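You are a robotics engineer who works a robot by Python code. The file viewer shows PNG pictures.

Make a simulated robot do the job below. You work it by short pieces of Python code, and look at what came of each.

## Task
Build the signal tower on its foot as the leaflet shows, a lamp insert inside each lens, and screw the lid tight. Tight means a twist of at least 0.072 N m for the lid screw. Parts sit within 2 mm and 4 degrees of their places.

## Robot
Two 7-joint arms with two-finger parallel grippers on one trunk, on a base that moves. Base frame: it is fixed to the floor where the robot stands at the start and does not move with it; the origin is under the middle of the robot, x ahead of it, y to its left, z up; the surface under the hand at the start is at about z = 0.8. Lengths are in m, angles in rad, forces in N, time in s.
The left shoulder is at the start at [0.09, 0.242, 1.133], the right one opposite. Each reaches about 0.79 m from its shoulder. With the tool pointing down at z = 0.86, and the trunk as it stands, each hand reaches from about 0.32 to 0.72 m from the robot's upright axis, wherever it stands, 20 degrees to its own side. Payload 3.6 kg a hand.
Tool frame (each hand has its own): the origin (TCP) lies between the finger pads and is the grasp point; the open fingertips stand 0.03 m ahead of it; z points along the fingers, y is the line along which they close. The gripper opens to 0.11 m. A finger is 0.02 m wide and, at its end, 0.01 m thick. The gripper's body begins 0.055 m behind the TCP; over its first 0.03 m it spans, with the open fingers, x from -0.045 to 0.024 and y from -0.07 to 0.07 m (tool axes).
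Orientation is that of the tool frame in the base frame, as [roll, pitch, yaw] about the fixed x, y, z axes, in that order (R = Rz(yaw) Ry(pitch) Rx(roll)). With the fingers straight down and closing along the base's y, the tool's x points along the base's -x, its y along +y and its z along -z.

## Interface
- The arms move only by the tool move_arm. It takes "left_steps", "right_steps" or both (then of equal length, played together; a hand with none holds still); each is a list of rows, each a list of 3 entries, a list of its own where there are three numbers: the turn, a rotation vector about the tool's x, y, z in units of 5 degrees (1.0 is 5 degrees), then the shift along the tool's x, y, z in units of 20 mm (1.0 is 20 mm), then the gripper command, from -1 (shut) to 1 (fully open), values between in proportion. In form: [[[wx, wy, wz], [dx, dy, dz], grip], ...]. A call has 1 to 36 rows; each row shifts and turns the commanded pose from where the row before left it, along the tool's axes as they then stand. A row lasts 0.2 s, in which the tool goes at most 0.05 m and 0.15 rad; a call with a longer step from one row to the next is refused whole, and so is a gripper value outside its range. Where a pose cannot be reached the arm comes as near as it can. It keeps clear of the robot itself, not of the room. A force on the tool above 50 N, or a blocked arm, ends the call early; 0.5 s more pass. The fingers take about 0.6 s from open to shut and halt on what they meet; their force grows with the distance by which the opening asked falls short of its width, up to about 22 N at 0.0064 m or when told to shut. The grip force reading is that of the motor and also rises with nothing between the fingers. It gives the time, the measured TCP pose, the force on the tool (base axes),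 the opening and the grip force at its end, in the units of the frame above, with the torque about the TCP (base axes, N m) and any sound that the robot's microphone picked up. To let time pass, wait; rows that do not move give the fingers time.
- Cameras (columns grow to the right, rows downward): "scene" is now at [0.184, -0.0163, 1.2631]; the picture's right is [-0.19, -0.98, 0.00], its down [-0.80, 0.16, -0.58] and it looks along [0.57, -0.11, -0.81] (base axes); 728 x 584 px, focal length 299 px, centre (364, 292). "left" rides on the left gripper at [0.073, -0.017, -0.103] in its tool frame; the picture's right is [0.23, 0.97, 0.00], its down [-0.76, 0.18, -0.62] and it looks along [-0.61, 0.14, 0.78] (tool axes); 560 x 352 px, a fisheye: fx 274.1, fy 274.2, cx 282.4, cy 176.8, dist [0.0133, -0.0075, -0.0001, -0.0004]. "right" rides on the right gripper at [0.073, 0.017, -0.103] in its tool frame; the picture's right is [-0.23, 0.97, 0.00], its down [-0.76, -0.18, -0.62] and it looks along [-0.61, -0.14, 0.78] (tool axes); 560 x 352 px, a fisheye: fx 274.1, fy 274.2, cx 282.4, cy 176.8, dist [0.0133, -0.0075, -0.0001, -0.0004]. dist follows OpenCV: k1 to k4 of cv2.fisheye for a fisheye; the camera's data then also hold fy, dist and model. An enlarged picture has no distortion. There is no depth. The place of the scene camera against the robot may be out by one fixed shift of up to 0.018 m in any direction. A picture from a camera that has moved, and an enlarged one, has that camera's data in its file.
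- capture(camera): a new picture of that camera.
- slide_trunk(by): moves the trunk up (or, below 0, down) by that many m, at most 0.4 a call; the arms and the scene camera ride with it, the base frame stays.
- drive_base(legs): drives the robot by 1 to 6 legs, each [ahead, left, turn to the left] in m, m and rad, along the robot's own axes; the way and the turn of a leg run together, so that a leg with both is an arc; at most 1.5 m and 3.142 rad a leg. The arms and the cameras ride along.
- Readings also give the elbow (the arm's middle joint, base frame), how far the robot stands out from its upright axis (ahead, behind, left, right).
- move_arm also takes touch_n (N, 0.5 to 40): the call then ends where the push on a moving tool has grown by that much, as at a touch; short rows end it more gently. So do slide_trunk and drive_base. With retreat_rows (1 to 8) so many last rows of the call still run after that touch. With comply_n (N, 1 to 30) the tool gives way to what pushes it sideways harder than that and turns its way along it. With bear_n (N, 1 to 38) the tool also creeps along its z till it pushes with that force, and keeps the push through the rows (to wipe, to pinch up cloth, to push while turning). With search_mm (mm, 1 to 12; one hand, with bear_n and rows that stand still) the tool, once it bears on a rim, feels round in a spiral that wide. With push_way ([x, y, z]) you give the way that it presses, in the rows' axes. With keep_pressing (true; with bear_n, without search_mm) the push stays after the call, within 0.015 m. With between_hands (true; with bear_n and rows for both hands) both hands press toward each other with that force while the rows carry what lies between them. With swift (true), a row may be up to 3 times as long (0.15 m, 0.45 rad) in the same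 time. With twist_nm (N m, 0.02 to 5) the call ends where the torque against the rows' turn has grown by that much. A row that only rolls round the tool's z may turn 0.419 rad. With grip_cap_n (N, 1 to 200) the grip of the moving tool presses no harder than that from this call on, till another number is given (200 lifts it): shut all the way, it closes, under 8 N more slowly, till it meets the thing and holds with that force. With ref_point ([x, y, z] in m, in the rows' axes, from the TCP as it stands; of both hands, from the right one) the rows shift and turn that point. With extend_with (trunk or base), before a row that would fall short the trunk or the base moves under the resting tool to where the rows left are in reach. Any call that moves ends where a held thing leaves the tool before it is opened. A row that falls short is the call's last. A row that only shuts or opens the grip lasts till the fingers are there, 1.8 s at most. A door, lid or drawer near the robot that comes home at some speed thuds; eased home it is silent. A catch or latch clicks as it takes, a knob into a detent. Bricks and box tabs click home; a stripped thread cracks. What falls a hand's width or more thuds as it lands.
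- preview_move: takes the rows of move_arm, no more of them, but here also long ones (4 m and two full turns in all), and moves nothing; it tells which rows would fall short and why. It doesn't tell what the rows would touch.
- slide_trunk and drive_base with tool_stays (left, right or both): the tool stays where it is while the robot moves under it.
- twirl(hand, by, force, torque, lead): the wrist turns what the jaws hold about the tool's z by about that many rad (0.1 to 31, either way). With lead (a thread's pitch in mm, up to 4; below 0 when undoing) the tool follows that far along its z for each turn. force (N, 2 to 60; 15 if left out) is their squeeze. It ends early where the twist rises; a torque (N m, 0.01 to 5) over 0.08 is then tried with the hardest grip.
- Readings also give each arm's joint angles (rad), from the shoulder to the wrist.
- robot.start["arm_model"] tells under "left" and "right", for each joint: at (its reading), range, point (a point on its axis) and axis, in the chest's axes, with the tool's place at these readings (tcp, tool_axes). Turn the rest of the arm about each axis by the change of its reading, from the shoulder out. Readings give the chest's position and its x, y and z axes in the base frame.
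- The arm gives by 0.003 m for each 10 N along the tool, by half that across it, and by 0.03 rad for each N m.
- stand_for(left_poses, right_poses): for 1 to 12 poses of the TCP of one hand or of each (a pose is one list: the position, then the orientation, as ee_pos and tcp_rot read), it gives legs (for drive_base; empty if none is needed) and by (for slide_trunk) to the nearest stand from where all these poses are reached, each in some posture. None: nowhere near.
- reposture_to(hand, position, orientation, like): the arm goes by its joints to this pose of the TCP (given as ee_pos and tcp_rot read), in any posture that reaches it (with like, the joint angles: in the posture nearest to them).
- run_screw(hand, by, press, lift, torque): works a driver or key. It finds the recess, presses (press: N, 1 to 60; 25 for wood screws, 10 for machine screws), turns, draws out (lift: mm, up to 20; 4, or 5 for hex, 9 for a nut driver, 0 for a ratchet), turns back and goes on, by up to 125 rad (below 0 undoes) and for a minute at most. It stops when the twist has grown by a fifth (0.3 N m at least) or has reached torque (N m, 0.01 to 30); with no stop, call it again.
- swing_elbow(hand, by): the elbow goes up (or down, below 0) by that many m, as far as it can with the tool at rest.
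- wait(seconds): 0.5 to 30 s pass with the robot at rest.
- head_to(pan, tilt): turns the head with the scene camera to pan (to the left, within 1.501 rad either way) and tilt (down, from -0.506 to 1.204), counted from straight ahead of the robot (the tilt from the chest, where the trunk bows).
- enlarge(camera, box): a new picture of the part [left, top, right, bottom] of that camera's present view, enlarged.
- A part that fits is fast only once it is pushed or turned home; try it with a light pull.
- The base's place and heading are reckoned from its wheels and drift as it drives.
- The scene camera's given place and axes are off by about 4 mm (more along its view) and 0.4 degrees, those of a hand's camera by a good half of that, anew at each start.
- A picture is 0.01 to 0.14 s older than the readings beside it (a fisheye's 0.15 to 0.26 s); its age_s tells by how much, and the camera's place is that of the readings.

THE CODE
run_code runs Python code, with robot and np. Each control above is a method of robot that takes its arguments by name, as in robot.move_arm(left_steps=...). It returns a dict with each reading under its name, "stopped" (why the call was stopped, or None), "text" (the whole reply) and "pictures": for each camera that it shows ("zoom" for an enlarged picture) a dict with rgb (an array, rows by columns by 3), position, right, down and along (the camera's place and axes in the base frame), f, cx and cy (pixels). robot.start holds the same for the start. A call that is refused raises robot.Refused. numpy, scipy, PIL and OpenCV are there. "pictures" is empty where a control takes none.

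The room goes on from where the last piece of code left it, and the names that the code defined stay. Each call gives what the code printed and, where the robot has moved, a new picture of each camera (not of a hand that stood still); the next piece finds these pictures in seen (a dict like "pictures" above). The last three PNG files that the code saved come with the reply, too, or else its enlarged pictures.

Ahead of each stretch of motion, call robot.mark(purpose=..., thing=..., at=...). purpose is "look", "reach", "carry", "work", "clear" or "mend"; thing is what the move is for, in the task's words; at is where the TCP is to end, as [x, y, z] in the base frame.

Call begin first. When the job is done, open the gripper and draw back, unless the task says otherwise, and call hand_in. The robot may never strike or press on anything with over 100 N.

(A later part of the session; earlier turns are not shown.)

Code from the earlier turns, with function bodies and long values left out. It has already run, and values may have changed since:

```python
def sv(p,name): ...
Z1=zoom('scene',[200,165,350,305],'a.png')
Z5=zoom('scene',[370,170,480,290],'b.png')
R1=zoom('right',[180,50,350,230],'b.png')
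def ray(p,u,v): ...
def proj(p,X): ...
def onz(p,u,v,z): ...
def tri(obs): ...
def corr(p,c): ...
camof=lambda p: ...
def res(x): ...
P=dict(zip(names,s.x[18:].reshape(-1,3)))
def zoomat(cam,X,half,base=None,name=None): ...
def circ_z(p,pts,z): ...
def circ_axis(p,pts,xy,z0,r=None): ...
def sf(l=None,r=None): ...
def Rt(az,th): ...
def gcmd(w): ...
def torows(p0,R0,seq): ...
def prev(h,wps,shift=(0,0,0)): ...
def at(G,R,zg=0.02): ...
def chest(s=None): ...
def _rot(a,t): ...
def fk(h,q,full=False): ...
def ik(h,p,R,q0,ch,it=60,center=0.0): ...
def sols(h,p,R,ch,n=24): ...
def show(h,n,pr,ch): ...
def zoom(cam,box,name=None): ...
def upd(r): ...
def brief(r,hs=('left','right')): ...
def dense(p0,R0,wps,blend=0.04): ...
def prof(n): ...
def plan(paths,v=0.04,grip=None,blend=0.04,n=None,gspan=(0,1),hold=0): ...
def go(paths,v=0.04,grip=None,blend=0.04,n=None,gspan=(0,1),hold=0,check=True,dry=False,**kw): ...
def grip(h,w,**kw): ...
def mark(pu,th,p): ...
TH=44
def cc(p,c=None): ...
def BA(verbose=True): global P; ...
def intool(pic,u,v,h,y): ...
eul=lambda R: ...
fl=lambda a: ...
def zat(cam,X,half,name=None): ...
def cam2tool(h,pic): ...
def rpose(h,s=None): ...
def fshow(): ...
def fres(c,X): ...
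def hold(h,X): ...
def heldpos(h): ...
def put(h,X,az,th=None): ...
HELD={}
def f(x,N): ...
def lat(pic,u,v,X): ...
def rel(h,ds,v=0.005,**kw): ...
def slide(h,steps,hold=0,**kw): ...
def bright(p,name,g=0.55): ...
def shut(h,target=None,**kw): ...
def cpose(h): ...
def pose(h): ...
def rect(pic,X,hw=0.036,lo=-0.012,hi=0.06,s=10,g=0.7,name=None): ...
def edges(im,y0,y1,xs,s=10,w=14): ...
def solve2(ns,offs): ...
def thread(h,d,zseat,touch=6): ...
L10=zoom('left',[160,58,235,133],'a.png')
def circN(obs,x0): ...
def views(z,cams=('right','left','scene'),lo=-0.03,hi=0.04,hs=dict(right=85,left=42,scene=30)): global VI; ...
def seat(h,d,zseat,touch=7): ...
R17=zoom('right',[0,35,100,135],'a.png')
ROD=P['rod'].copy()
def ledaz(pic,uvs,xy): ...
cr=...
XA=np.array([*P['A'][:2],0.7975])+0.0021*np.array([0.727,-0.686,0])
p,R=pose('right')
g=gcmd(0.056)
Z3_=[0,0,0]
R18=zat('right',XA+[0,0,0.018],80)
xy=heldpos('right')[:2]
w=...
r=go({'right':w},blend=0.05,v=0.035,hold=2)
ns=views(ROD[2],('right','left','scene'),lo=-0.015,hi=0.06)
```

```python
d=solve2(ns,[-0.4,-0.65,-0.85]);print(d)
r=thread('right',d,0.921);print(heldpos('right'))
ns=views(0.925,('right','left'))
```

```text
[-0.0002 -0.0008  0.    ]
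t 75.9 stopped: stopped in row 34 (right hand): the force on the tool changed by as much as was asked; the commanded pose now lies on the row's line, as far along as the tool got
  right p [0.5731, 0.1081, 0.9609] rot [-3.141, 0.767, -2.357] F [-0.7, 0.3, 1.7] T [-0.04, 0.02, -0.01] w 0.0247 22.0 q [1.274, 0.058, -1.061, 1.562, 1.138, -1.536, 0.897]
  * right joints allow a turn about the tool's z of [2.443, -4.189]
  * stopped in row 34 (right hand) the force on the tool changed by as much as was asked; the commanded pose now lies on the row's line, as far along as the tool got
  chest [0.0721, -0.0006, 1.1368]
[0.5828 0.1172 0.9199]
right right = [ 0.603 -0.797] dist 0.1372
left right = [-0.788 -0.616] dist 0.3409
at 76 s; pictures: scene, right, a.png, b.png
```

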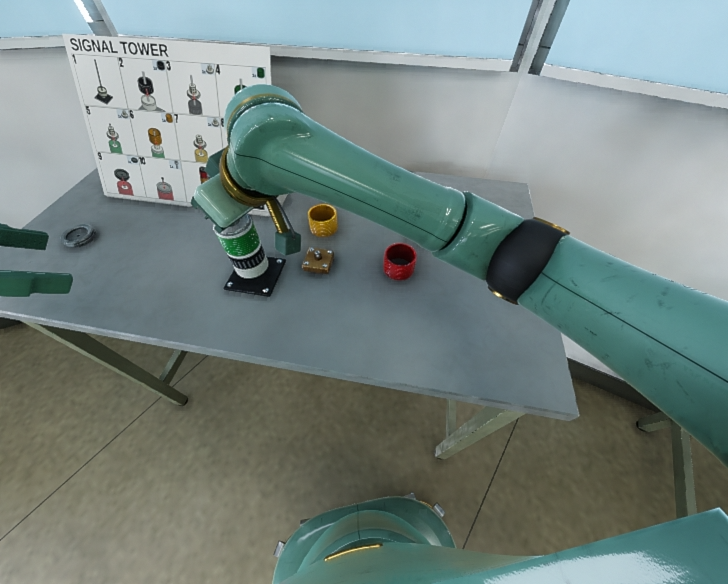

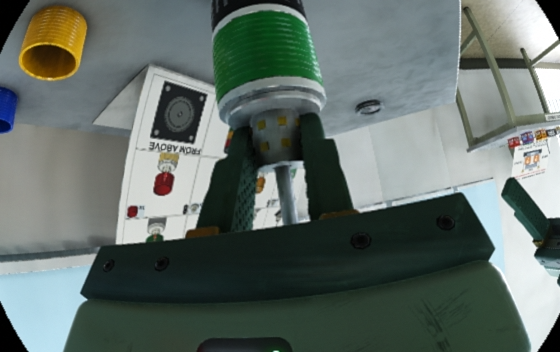

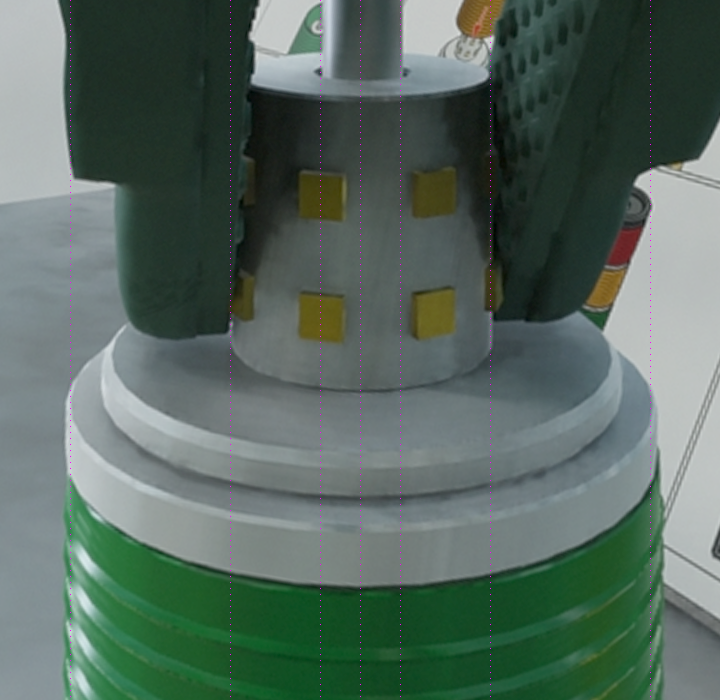

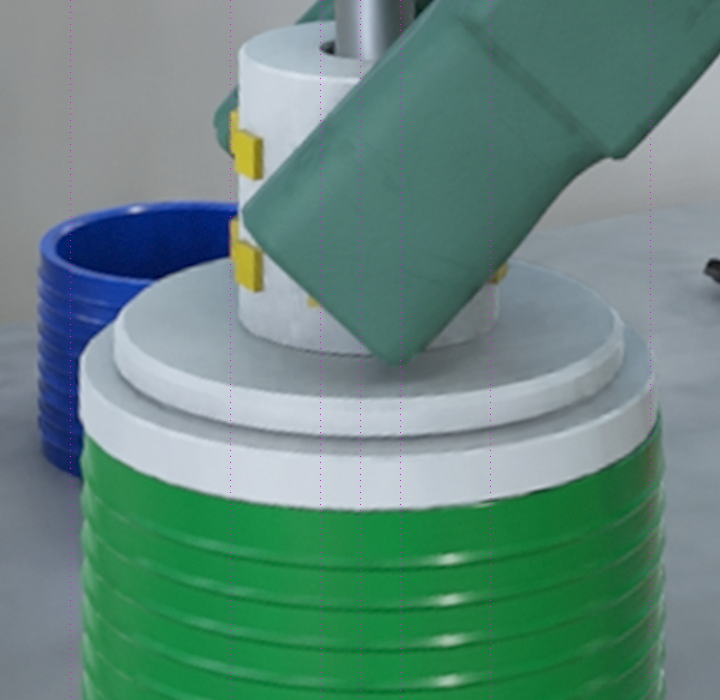

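```python
ca,e=circN([(L10,[(128,355),(160,335),(230,333),(330,352),(420,393),(464,440),(430,469),(350,466),(250,440),(160,397)]),(Z1,[(502,205),(525,173),(565,163),(600,171),(621,198),(600,231),(555,243),(515,230)]),(R17,[(153,489),(180,478),(240,481),(300,498),(334,523),(310,535),(250,531),(190,514)])],[0.685,-0.025,0.841,0.029]);print('amber',ca,e)
RY=Rt(20,TH);p,R=pose('right');gY=at([ca[0]-0.001,ca[1],0.824],RY)
mark('clear','lamp insert',p+[-0.05,-0.055,0.01])
grip('right',0.045)
mark('reach','amber lens',gY[0])
r=go({'right':[(p+[-0.05,-0.055,0.01],R),at([0.59,-0.035,0.94],Rt(28,TH)),at([ca[0]-0.012,ca[1]-0.004,0.89],RY),gY]},v=0.03,grip={'right':0.08},gspan=(0.25,0.7),hold=2)
print(pose('right')[0]-gY[0])
q=zat('right',[ca[0],ca[1],0.82],95);_=rect(q,[ca[0],ca[1],0.801],hw=0.05,s=7,name='a.png')
```

```text
amber [ 0.6903 -0.025   0.838   0.0292] 1.608538853717056
t 76.6 stopped: None
  right p [0.5734, 0.1083, 0.9604] rot [-3.141, 0.767, -2.357] F [-0.4, -0.3, 0.2] T [-0.01, -0.03, -0.01] w 0.0448 0.0 q [1.274, 0.058, -1.061, 1.56, 1.136, -1.536, 0.897]
  * left_mean force [-0.06, 0.02, 0.07]
  * right_mean force [-0.33, -0.22, 0.52]
  * right joints allow a turn about the tool's z of [2.443, -4.189]
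  chest [0.0724, -0.0006, 1.1368]
t 80.0 stopped: None
  right p [0.6752, -0.0295, 0.8377] rot [3.138, 0.772, -2.791] F [0.7, -1.2, 0.7] T [0.0, 0.0, 0.0] w 0.08 0.1 q [1.126, 0.202, -1.038, 1.285, 0.784, -1.208, 0.932]
  * left_mean force [-0.07, 0.25, -0.23]
  * right_mean force [-0.17, -0.24, -0.03]
  * right joints allow a turn about the tool's z of [2.793, -4.887]
  chest [0.0724, -0.0006, 1.1368]
[ 0.0005  0.0003 -0.0007]
right right = [ 0.212 -0.977] dist 0.1367
at 80 s; pictures: scene, right, a.png
```

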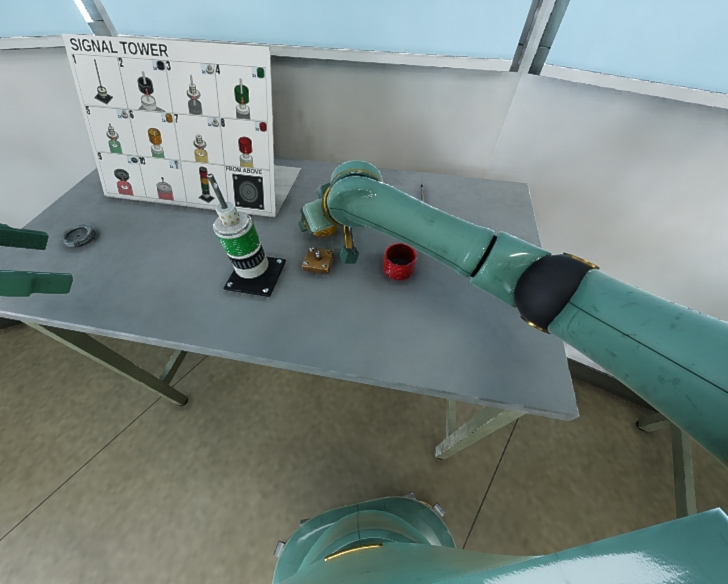

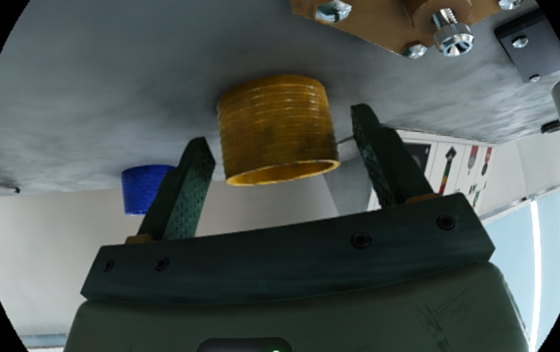

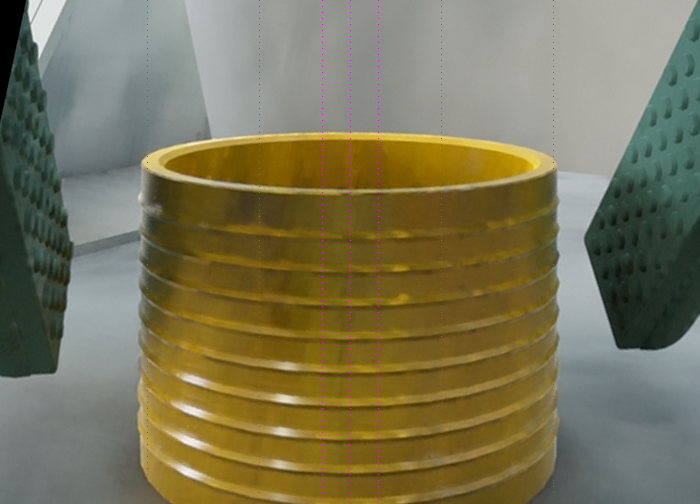

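```python
R19=zoom('right',[420,0,490,70]);_=rect(R19,P['screw'],hw=0.012,lo=-0.02,hi=0.006,s=25,name='c.png')
shut('right');hold('right',[ca[0],ca[1],0.798]);HELD['right'][0][1]=0
xy=heldpos('right')[:2]
w=[put('right',[xy[0]-0.005,xy[1],0.88],21),put('right',[ROD[0]+0.035,ROD[1]-0.095,1.01],36),put('right',[ROD[0]+0.015,ROD[1]-0.055,1.04],42),put('right',[ROD[0],ROD[1],1.042],45),put('right',[ROD[0],ROD[1],0.942],45)]
mark('carry','amber lens',put('right',[ROD[0],ROD[1],0.929],45)[0])
r=go({'right':w},blend=0.025,v=0.025,hold=2)
print(heldpos('right'))
ns=views(0.935,('right','left'))
```

```text
right right = [ 0.838 -0.546] dist 0.0609
t 81.3 stopped: None
  right p [0.6748, -0.0297, 0.8372] rot [3.139, 0.769, -2.793] F [0.2, 0.3, 0.5] T [0.0, -0.01, -0.01] w 0.0565 22.0 q [1.124, 0.202, -1.037, 1.285, 0.784, -1.21, 0.932]
  * left_mean force [-0.15, -0.07, -0.13]
  * right_mean force [-0.12, -0.06, 0.26]
  * right joints allow a turn about the tool's z of [2.793, -4.887]
  chest [0.0724, -0.0006, 1.1368]
held at (array([ 0.0167, -0.0004,  0.0385]), array([-0.6958,  0.0024, -0.7183]))
t 85.8 stopped: None
  right p [0.5719, 0.107, 0.9829] rot [3.132, 0.769, -2.367] F [0.0, 0.1, 0.4] T [-0.02, 0.0, 0.03] w 0.0565 22.2 q [1.311, 0.056, -1.044, 1.574, 1.185, -1.58, 0.927]
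  * left_mean force [0.29, -0.09, 0.08]
  * right_mean force [-0.02, 0.31, -0.27]
  * right joints allow a turn about the tool's z of [2.443, -4.189]
  chest [0.0711, 0.0017, 1.1368]
[0.5828 0.118  0.9437]
right right = [ 0.6 -0.8] dist 0.1374
left right = [-0.789 -0.615] dist 0.3408
at 86 s; pictures: scene, right, c.png, a.png, b.png
```

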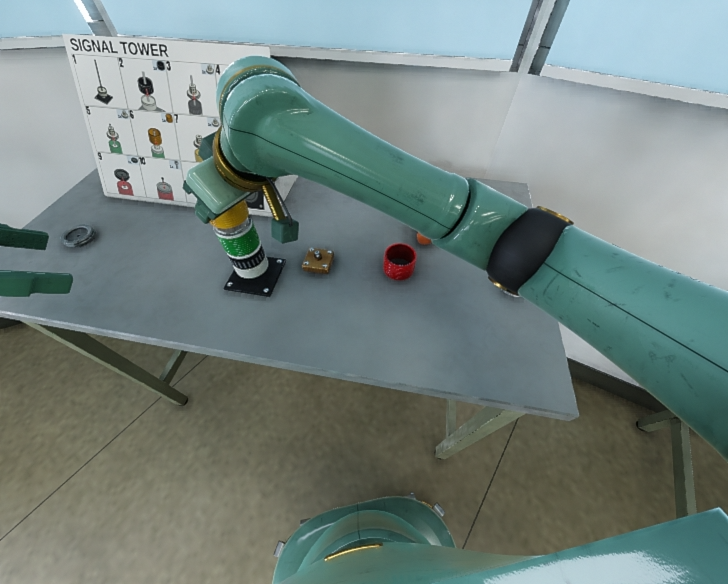

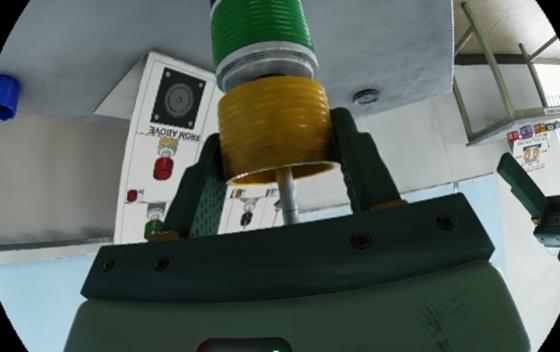

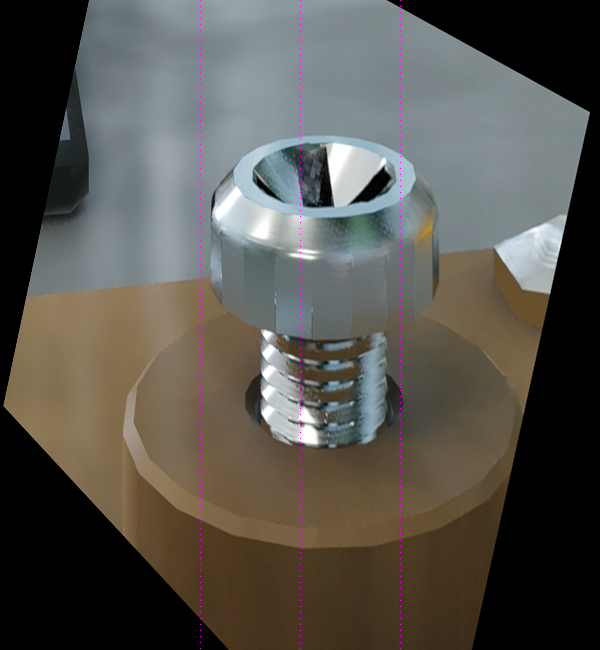

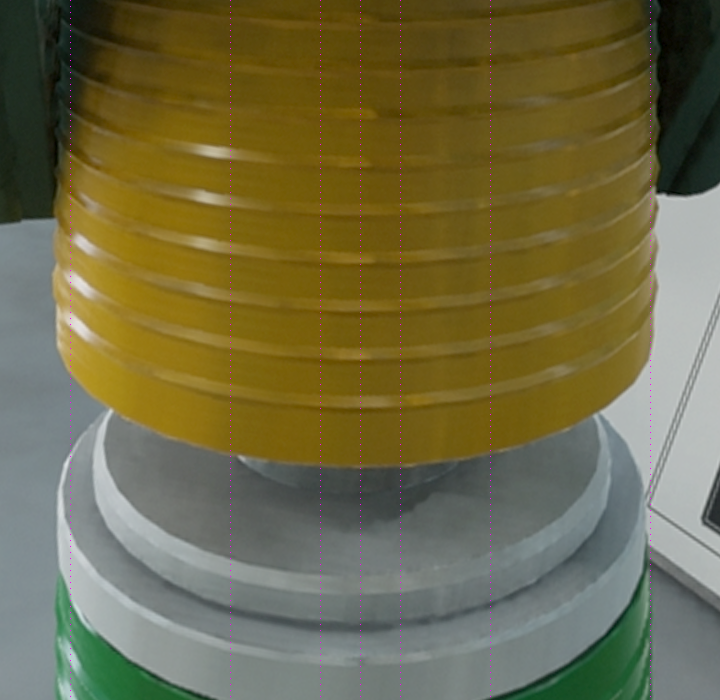

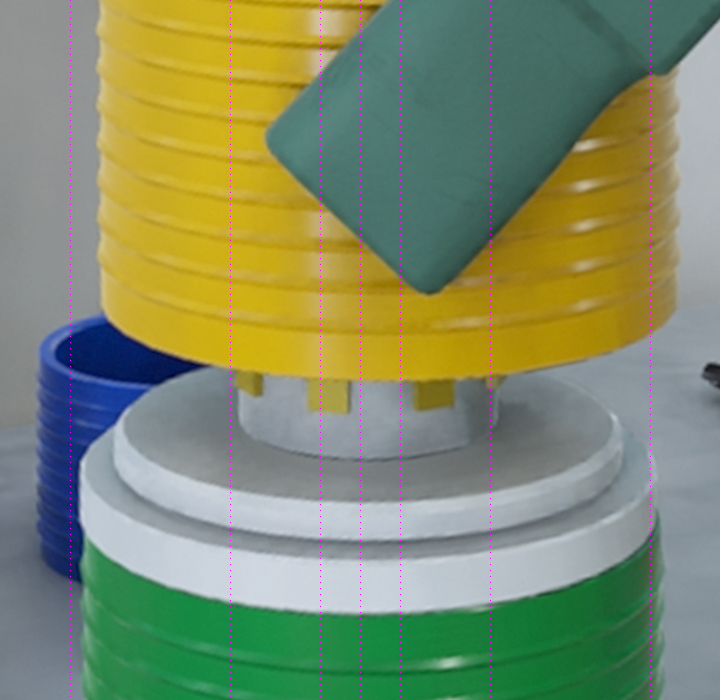

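```python
d=solve2(ns,[0.3,2.0]);print(d)
r=seat('right',d,0.9288);print(heldpos('right'))
ns=views(0.935,('right','left'))
```

```text
[0.0014 0.0014 0.    ]
t 88.8 stopped: None
  right p [0.5742, 0.1071, 0.9651] rot [3.138, 0.774, -2.364] F [1.6, -0.1, 4.7] T [-0.06, -0.08, 0.04] w 0.0565 21.9 q [1.279, 0.059, -1.058, 1.566, 1.14, -1.536, 0.902]
  * right joints allow a turn about the tool's z of [2.443, -4.189]
  chest [0.0708, 0.0015, 1.137]
[0.585  0.1182 0.9265]
right right = [ 0.603 -0.798] dist 0.1361
left right = [-0.788 -0.615] dist 0.3408
at 89 s; pictures: scene, right, a.png, b.png
```

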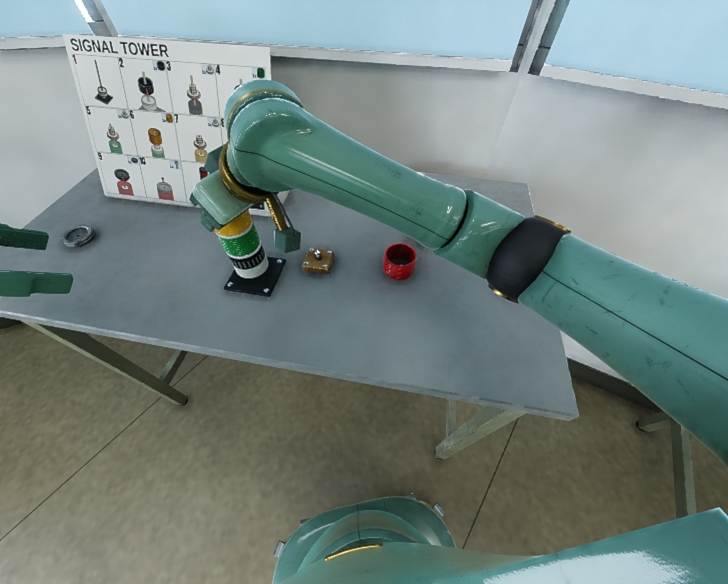

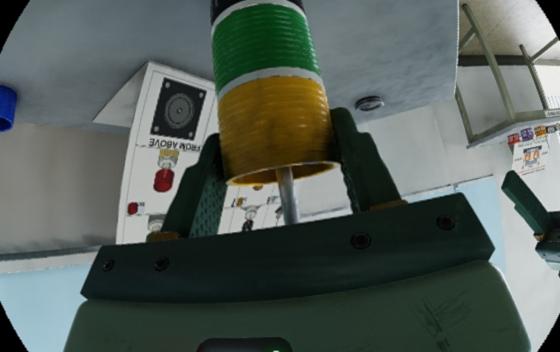

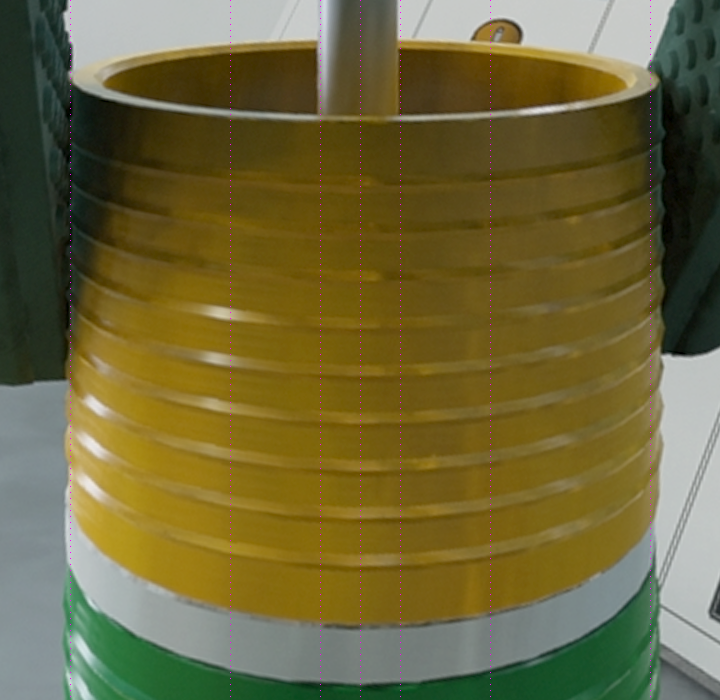

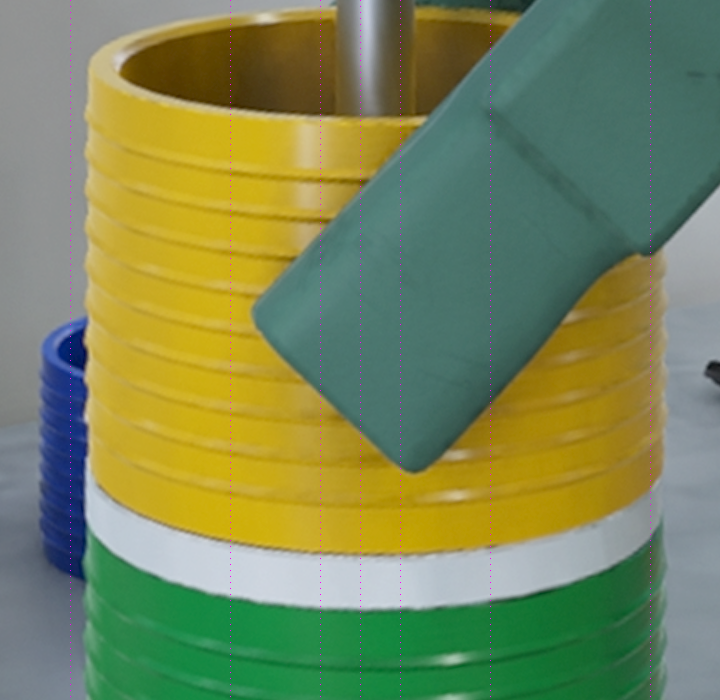

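```python
RBb=Rt(21,TH);p,R=pose('right');XB=np.array([0.4675,-0.351,0.801]);gB=at([*XB[:2],0.8295],RBb)
path={'right':[(p+[-0.07,-0.07,0.01],R),at([XB[0]+0.0,XB[1]+0.01,0.905],RBb),gB]}
go(path,v=0.035,dry=True)
mark('clear','amber lens',p+[-0.07,-0.07,0.01])
grip('right',0.08)
mark('reach','lamp insert',gB[0])
r=go(path,v=0.035,grip={'right':0.045},gspan=(0.3,0.8),hold=2)
if r:
    print(pose('right')[0]-gB[0])
    q=zat('right',XB+[0,0,0.018],80);_=rect(q,XB,lo=-0.02,hi=0.05,name='a.png')
```

```text
PREVIEW 19 every row is in reach
t 90.2 stopped: None
  right p [0.574, 0.1075, 0.9649] rot [3.138, 0.772, -2.364] F [-0.2, -0.5, -0.4] T [0.03, -0.01, 0.01] w 0.0796 0.2 q [1.279, 0.058, -1.058, 1.566, 1.141, -1.538, 0.904]
  * left_mean force [0.06, 0.31, 0.22]
  * right_mean force [-0.09, 0.07, 0.42]
  * right joints allow a turn about the tool's z of [2.443, -4.189]
  chest [0.071, 0.0016, 1.1368]
t 94.5 stopped: None
  right p [0.4569, -0.3596, 0.8412] rot [3.141, 0.769, -2.768] F [0.9, -0.9, 1.3] T [0.05, -0.04, -0.02] w 0.0467 0.0 q [0.466, 1.534, -0.822, 2.173, 0.808, -0.531, 0.86]
  * left_mean force [-0.41, -0.47, 0.41]
  * right_mean force [0.21, -0.01, 0.78]
  * right joints allow a turn about the tool's z of [2.094, -3.84]
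  chest [0.0709, 0.0015, 1.1368]
[ 0.002  -0.0034 -0.0025]
right right = [ 0.256 -0.967] dist 0.1368
at 95 s; pictures: scene, right, a.png
```

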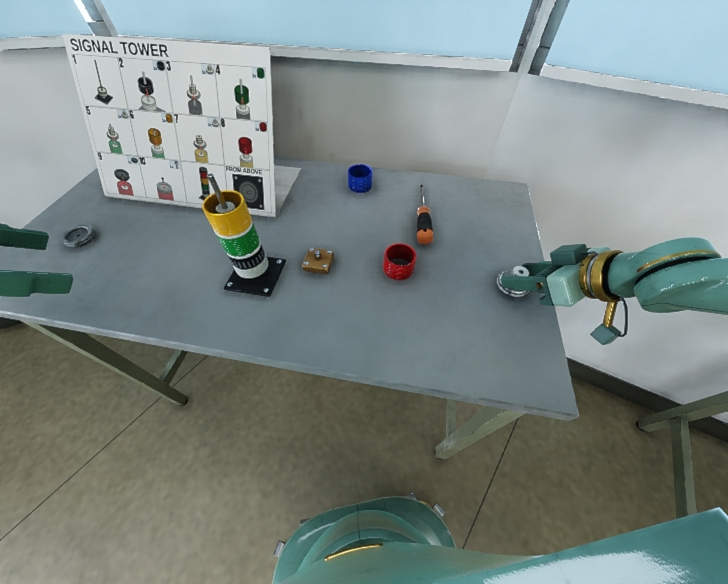

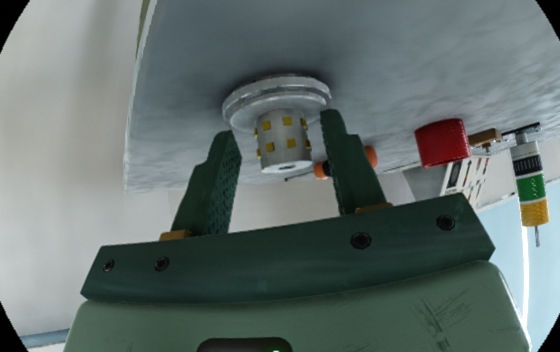

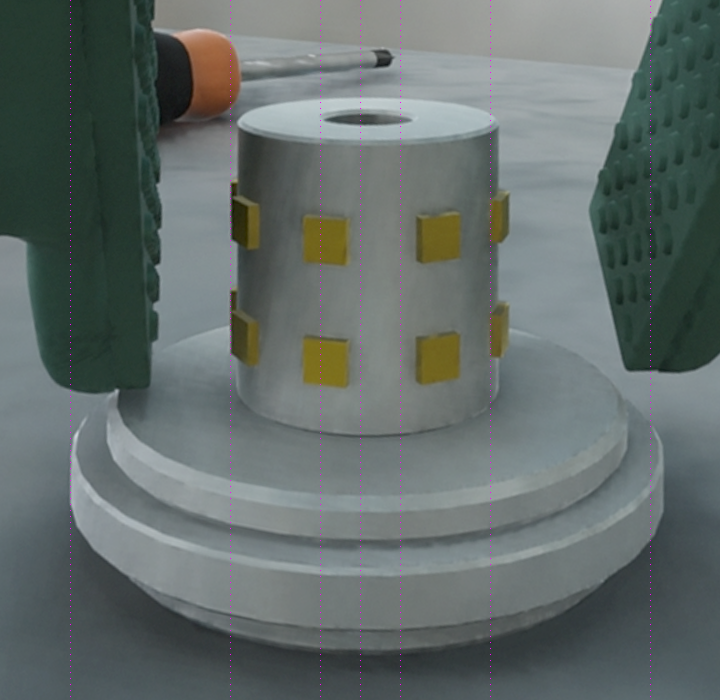

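```python
p,R=pose('right');n=np.array([0.256,-0.967,0])
r=shut('right',p-0.0018*n+[0,0,0.0008])
if 0.023<r['right_grip_width']<0.028:
    hold('right',XB+0.0008*n);HELD['right'][0][1]=0
    xy=heldpos('right')[:2]
    w=[put('right',[xy[0]+0.003,xy[1]+0.005,0.89],22),put('right',[ROD[0]-0.06,ROD[1]-0.15,1.025],40),put('right',[ROD[0]-0.02,ROD[1]-0.04,1.037],44),put('right',[ROD[0],ROD[1],ROD[2]+0.018],45)]
    mark('carry','lamp insert',put('right',[ROD[0],ROD[1],0.965],45)[0])
    r=go({'right':w},blend=0.05,v=0.035,hold=2)
    print(heldpos('right')-ROD)
    ns=views(ROD[2],('right','left','scene'),lo=-0.015,hi=0.06)
```

```text
t 96.0 stopped: None
  right p [0.4551, -0.3549, 0.8421] rot [-3.141, 0.771, -2.766] F [0.8, -0.6, 2.0] T [-0.04, -0.03, 0.02] w 0.0251 21.5 q [0.466, 1.531, -0.82, 2.182, 0.803, -0.546, 0.873]
  * left_mean force [0.16, -0.21, 0.09]
  * right_mean force [0.2, -0.32, 0.66]
  * right joints allow a turn about the tool's z of [2.094, -3.84]
  chest [0.0709, 0.0014, 1.1368]
held at (array([ 0.0198, -0.001 ,  0.0388]), array([-0.6959, -0.0006, -0.7181]))
t 100.7 stopped: None
  right p [0.5759, 0.11, 1.0716] rot [3.139, 0.764, -2.368] F [0.2, -0.1, -0.4] T [-0.02, 0.01, 0.0] w 0.0251 22.1 q [1.522, 0.023, -1.005, 1.518, 1.395, -1.71, 1.009]
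  * left_mean force [-0.24, -0.21, 0.14]
  * right_mean force [0.15, -0.05, -0.2]
  * right joints allow a turn about the tool's z of [2.269, -4.014]
  chest [0.071, 0.0017, 1.1371]
[0.0022 0.0012 0.0174]
right right = [ 0.602 -0.798] dist 0.1337
left right = [-0.789 -0.615] dist 0.3408
scene right = [ 0.322 -0.947] dist 0.4127
at 101 s; pictures: scene, right, a.png, b.png, c.png
```

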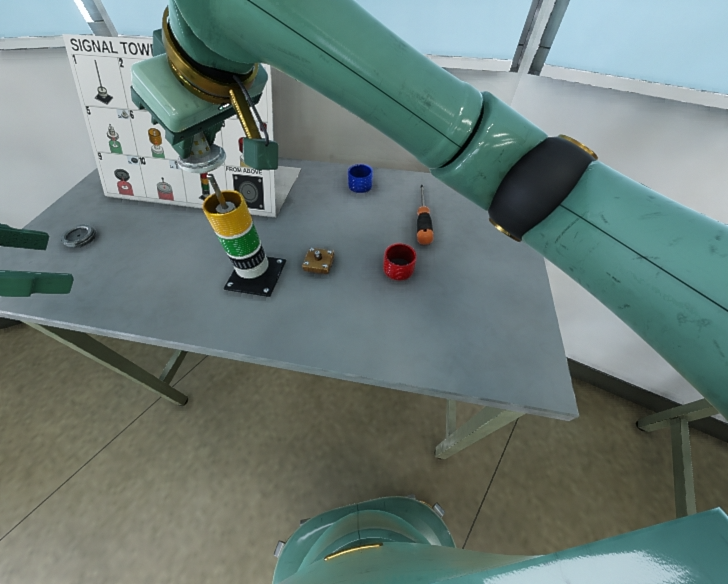

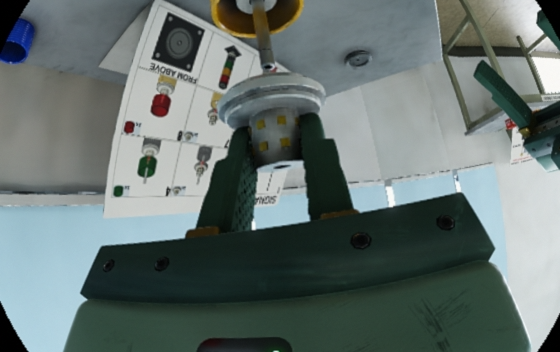

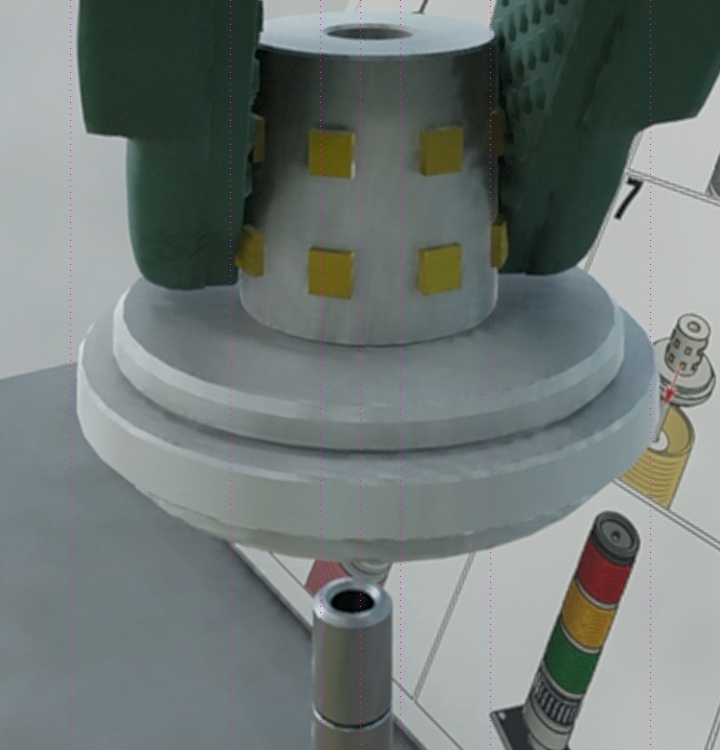

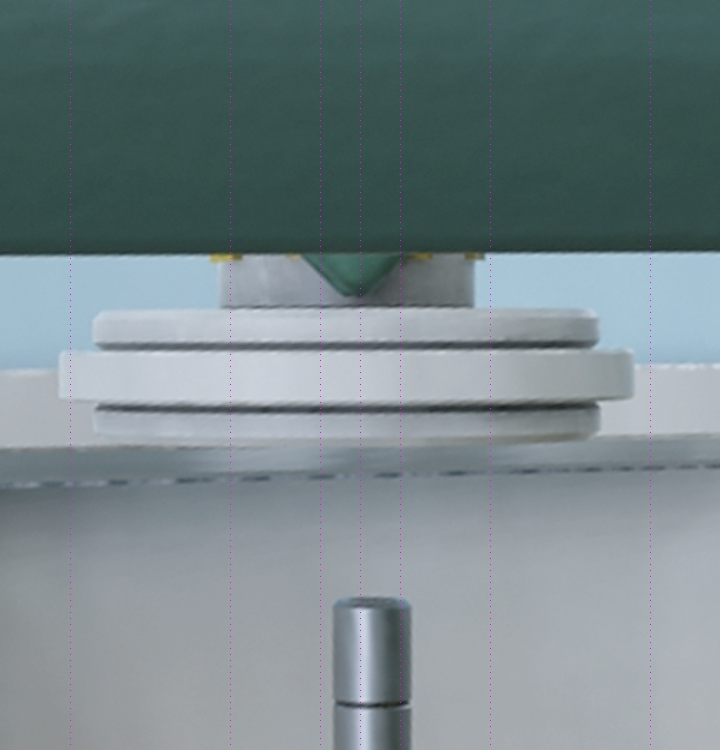

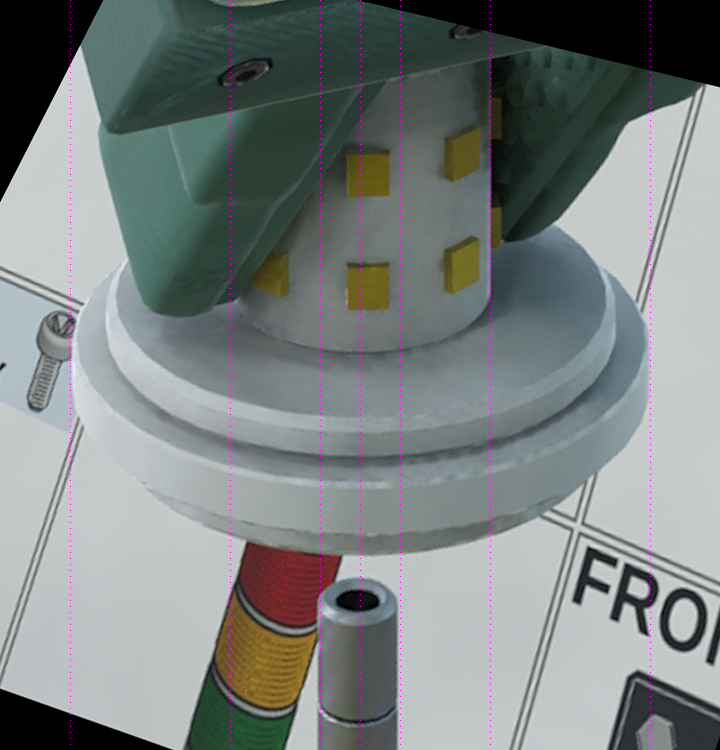

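```python
d=solve2(ns,[1.55,-2.55,0.3]);print(d)
r=thread('right',d,0.9655);print(heldpos('right'))
ns=views(0.97,('right','left'))
```

```text
[-0.0029 -0.0005  0.    ]
t 106.3 stopped: stopped in row 25 (right hand): the force on the tool changed by as much as was asked; the commanded pose now lies on the row's line, as far along as the tool got
  right p [0.5749, 0.1098, 1.0054] rot [3.141, 0.767, -2.367] F [-1.0, -0.3, 1.9] T [0.02, 0.01, 0.04] w 0.0251 21.9 q [1.388, 0.054, -1.063, 1.562, 1.246, -1.597, 0.965]
  * right joints allow a turn about the tool's z of [2.443, -4.014]
  * stopped in row 25 (right hand) the force on the tool changed by as much as was asked; the commanded pose now lies on the row's line, as far along as the tool got
  chest [0.0707, 0.0016, 1.1371]
[0.584  0.1178 0.9645]
right right = [ 0.6 -0.8] dist 0.1356
left right = [-0.788 -0.615] dist 0.3408
at 106 s; pictures: scene, right, a.png, b.png
```

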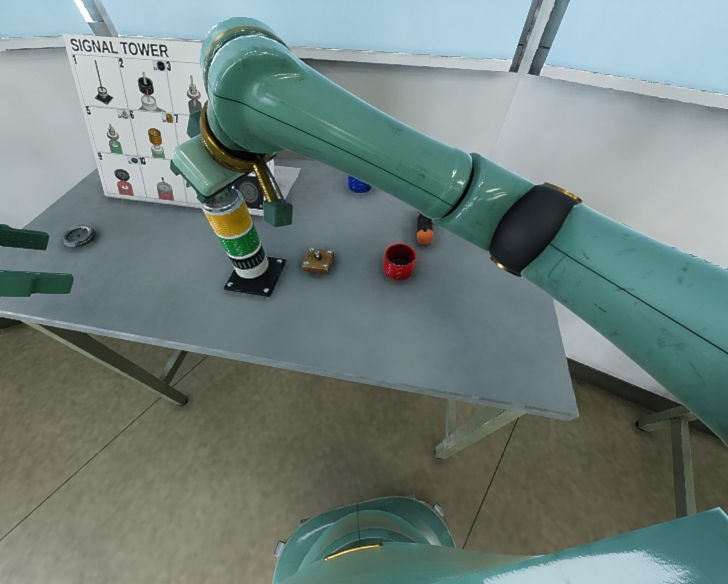

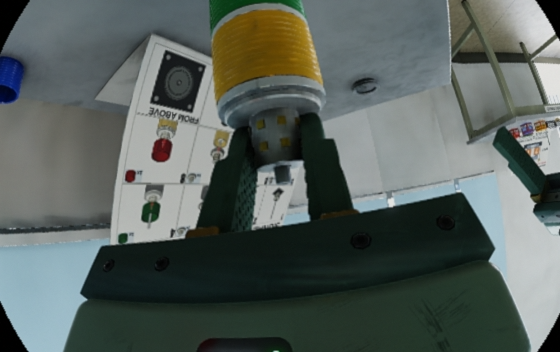

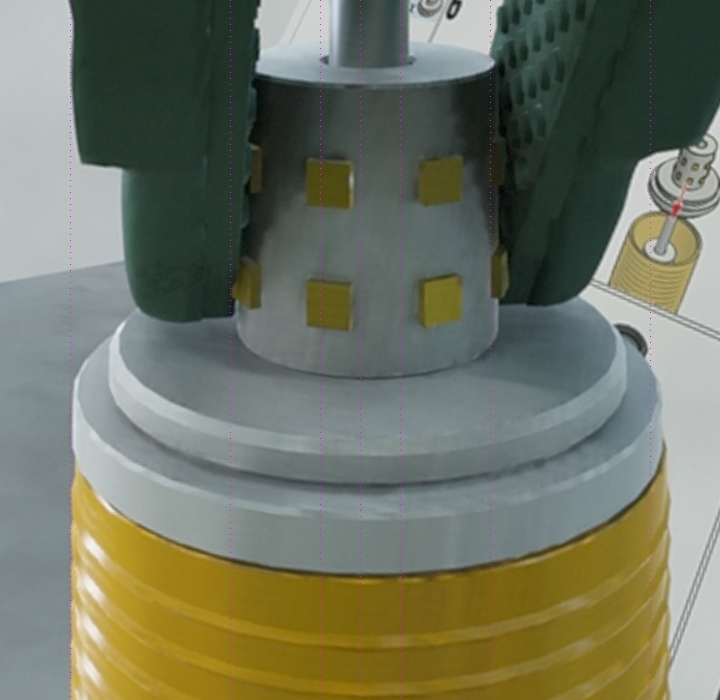

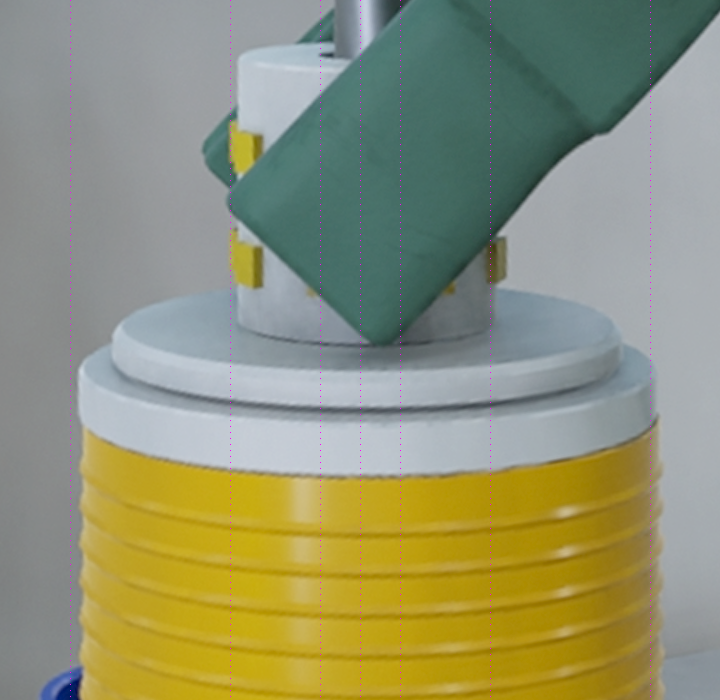

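```python
print('butt',onz(cc(Z5),366,360,0.808),onz(cc(R1),340,363,0.812))
RR=Rt(15,TH);p,R=pose('right');XR=np.array([cr[0]+0.001,cr[1],0.80]);gR=at([*XR[:2],0.8245],RR)
path={'right':[(p+[-0.065,-0.065,0.008],R),at([XR[0]-0.008,XR[1],0.90],RR),gR]}
go(path,v=0.03,dry=True)
```

```text
butt [ 0.5933 -0.2213  0.808 ] [ 0.5901 -0.2198  0.812 ]
PREVIEW 16 every row is in reach
at 106 s; pictures: scene
```

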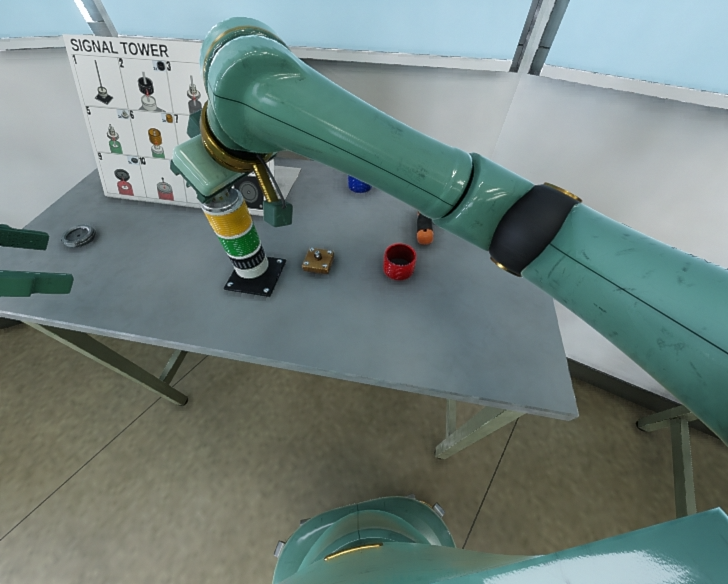

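```python
mark('clear','lamp insert',p+[-0.065,-0.065,0.008])
grip('right',0.045)
mark('reach','red lens',gR[0])
r=go(path,v=0.03,grip={'right':0.08},gspan=(0.25,0.7),hold=1)
print(pose('right')[0]-gR[0])
if r and not r['stopped'] and np.linalg.norm(pose('right')[0]-gR[0])<0.005:
    shut('right');hold('right',XR);HELD['right'][0][1]=0
    q=zat('right',XR+[0,0,0.02],85);_=rect(q,heldpos('right'),name='a.png')
    R20=zoom('right',[20,80,200,260],'b.png')
```

```text
t 106.8 stopped: None
  right p [0.5749, 0.1079, 1.005] rot [3.141, 0.767, -2.367] F [0.7, 0.7, -0.3] T [-0.01, 0.02, -0.05] w 0.0452 0.1 q [1.386, 0.054, -1.063, 1.56, 1.244, -1.595, 0.963]
  * left_mean force [0.02, 0.07, 0.14]
  * right_mean force [-0.53, -0.25, 0.93]
  * right joints allow a turn about the tool's z of [2.443, -4.014]
  chest [0.071, 0.0016, 1.1371]
t 110.3 stopped: None
  right p [0.5351, -0.1569, 0.8403] rot [-3.14, 0.767, -2.875] F [1.1, 0.6, -0.6] T [0.01, 0.02, 0.0] w 0.08 0.0 q [0.881, 0.754, -1.049, 2.07, 0.789, -1.429, 1.312]
  * right joints allow a turn about the tool's z of [2.618, -5.236]
  chest [0.071, 0.0015, 1.1371]
[ 0.0025 -0.0008  0.0016]
t 111.8 stopped: None
  right p [0.534, -0.1574, 0.8399] rot [-3.136, 0.772, -2.872] F [0.7, 0.1, 0.1] T [-0.01, 0.0, -0.01] w 0.0569 22.5 q [0.878, 0.756, -1.049, 2.075, 0.778, -1.428, 1.314]
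  * left_mean force [-0.13, -0.13, 0.18]
  * right_mean force [-0.02, 0.12, -0.11]
  * right joints allow a turn about the tool's z of [2.618, -5.236]
  chest [0.0709, 0.0014, 1.1371]
held at (array([0.0184, 0.0013, 0.0377]), array([-0.6971, -0.0039, -0.717 ]))
right right = [ 0.125 -0.992] dist 0.1368
at 112 s; pictures: scene, right, a.png, b.png
```

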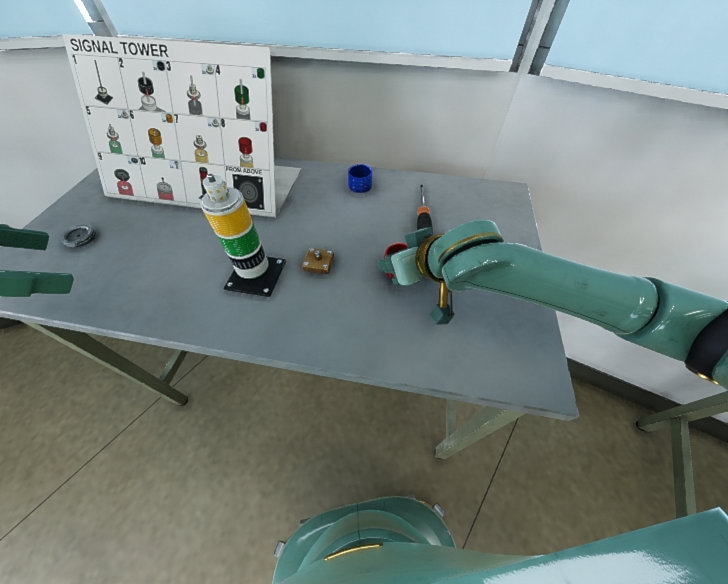

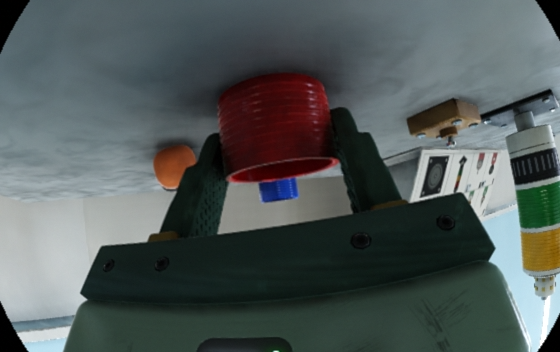

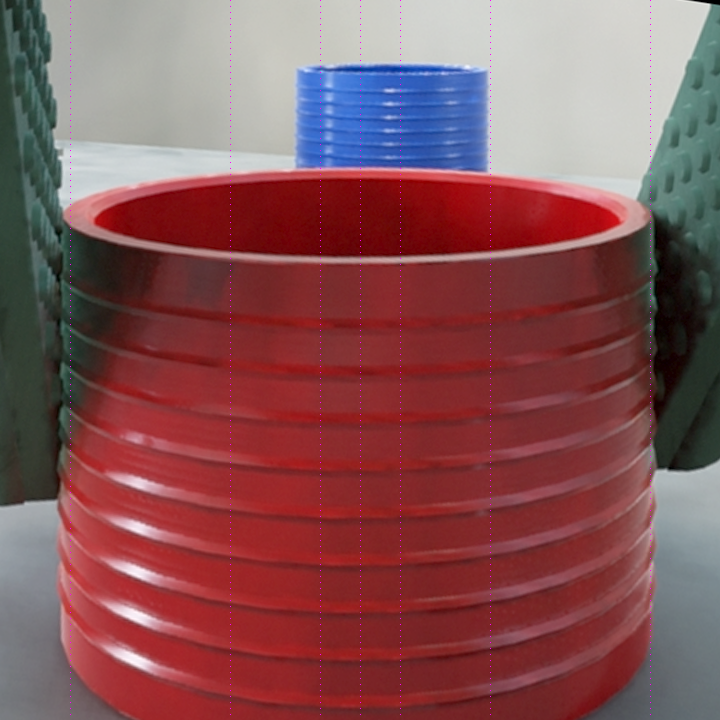

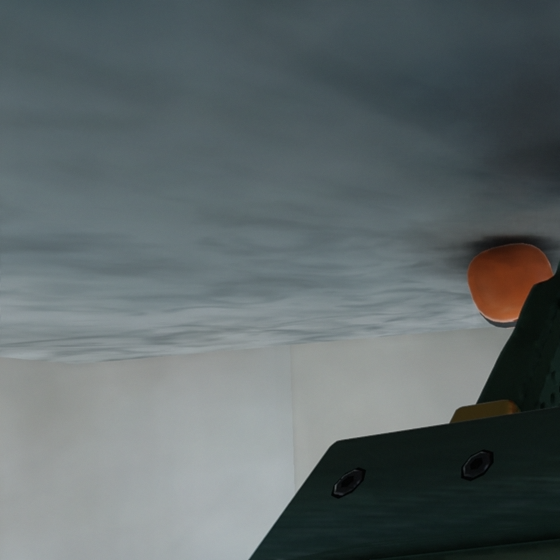

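```python
R21=zoom('right',[140,132,210,202]);_=rect(R21,[0.606,-0.221,0.815],hw=0.025,lo=-0.025,hi=0.025,name='c.png')
xy=heldpos('right')[:2]
w=[put('right',[xy[0],xy[1]+0.003,0.88],16),put('right',[ROD[0]-0.02,ROD[1]-0.12,1.01],37),put('right',[ROD[0]-0.01,ROD[1]-0.065,1.035],42),put('right',[ROD[0]+0.0005,ROD[1]+0.0005,1.038],45),put('right',[ROD[0]+0.0005,ROD[1]+0.0005,0.987],45)]
mark('carry','red lens',put('right',[ROD[0],ROD[1],0.974],45)[0])
r=go({'right':w},blend=0.025,v=0.028,hold=2)
print(heldpos('right'))
ns=views(0.98,('right','left'))
```

```text
right right = [-0.248 -0.969] dist 0.2012
t 116.2 stopped: None
  right p [0.5755, 0.1082, 1.0268] rot [3.135, 0.773, -2.357] F [0.9, 0.4, -0.3] T [-0.04, -0.02, 0.01] w 0.0569 22.1 q [1.433, 0.056, -1.052, 1.557, 1.3, -1.614, 0.967]
  * left_mean force [0.2, 0.09, -0.14]
  * right_mean force [-0.28, -0.52, -0.77]
  * right joints allow a turn about the tool's z of [2.269, -4.014]
  chest [0.071, 0.0017, 1.1371]
[0.5844 0.1179 0.9867]
right right = [ 0.606 -0.795] dist 0.1354
left right = [-0.789 -0.615] dist 0.3408
at 116 s; pictures: scene, right, c.png, a.png, b.png
```

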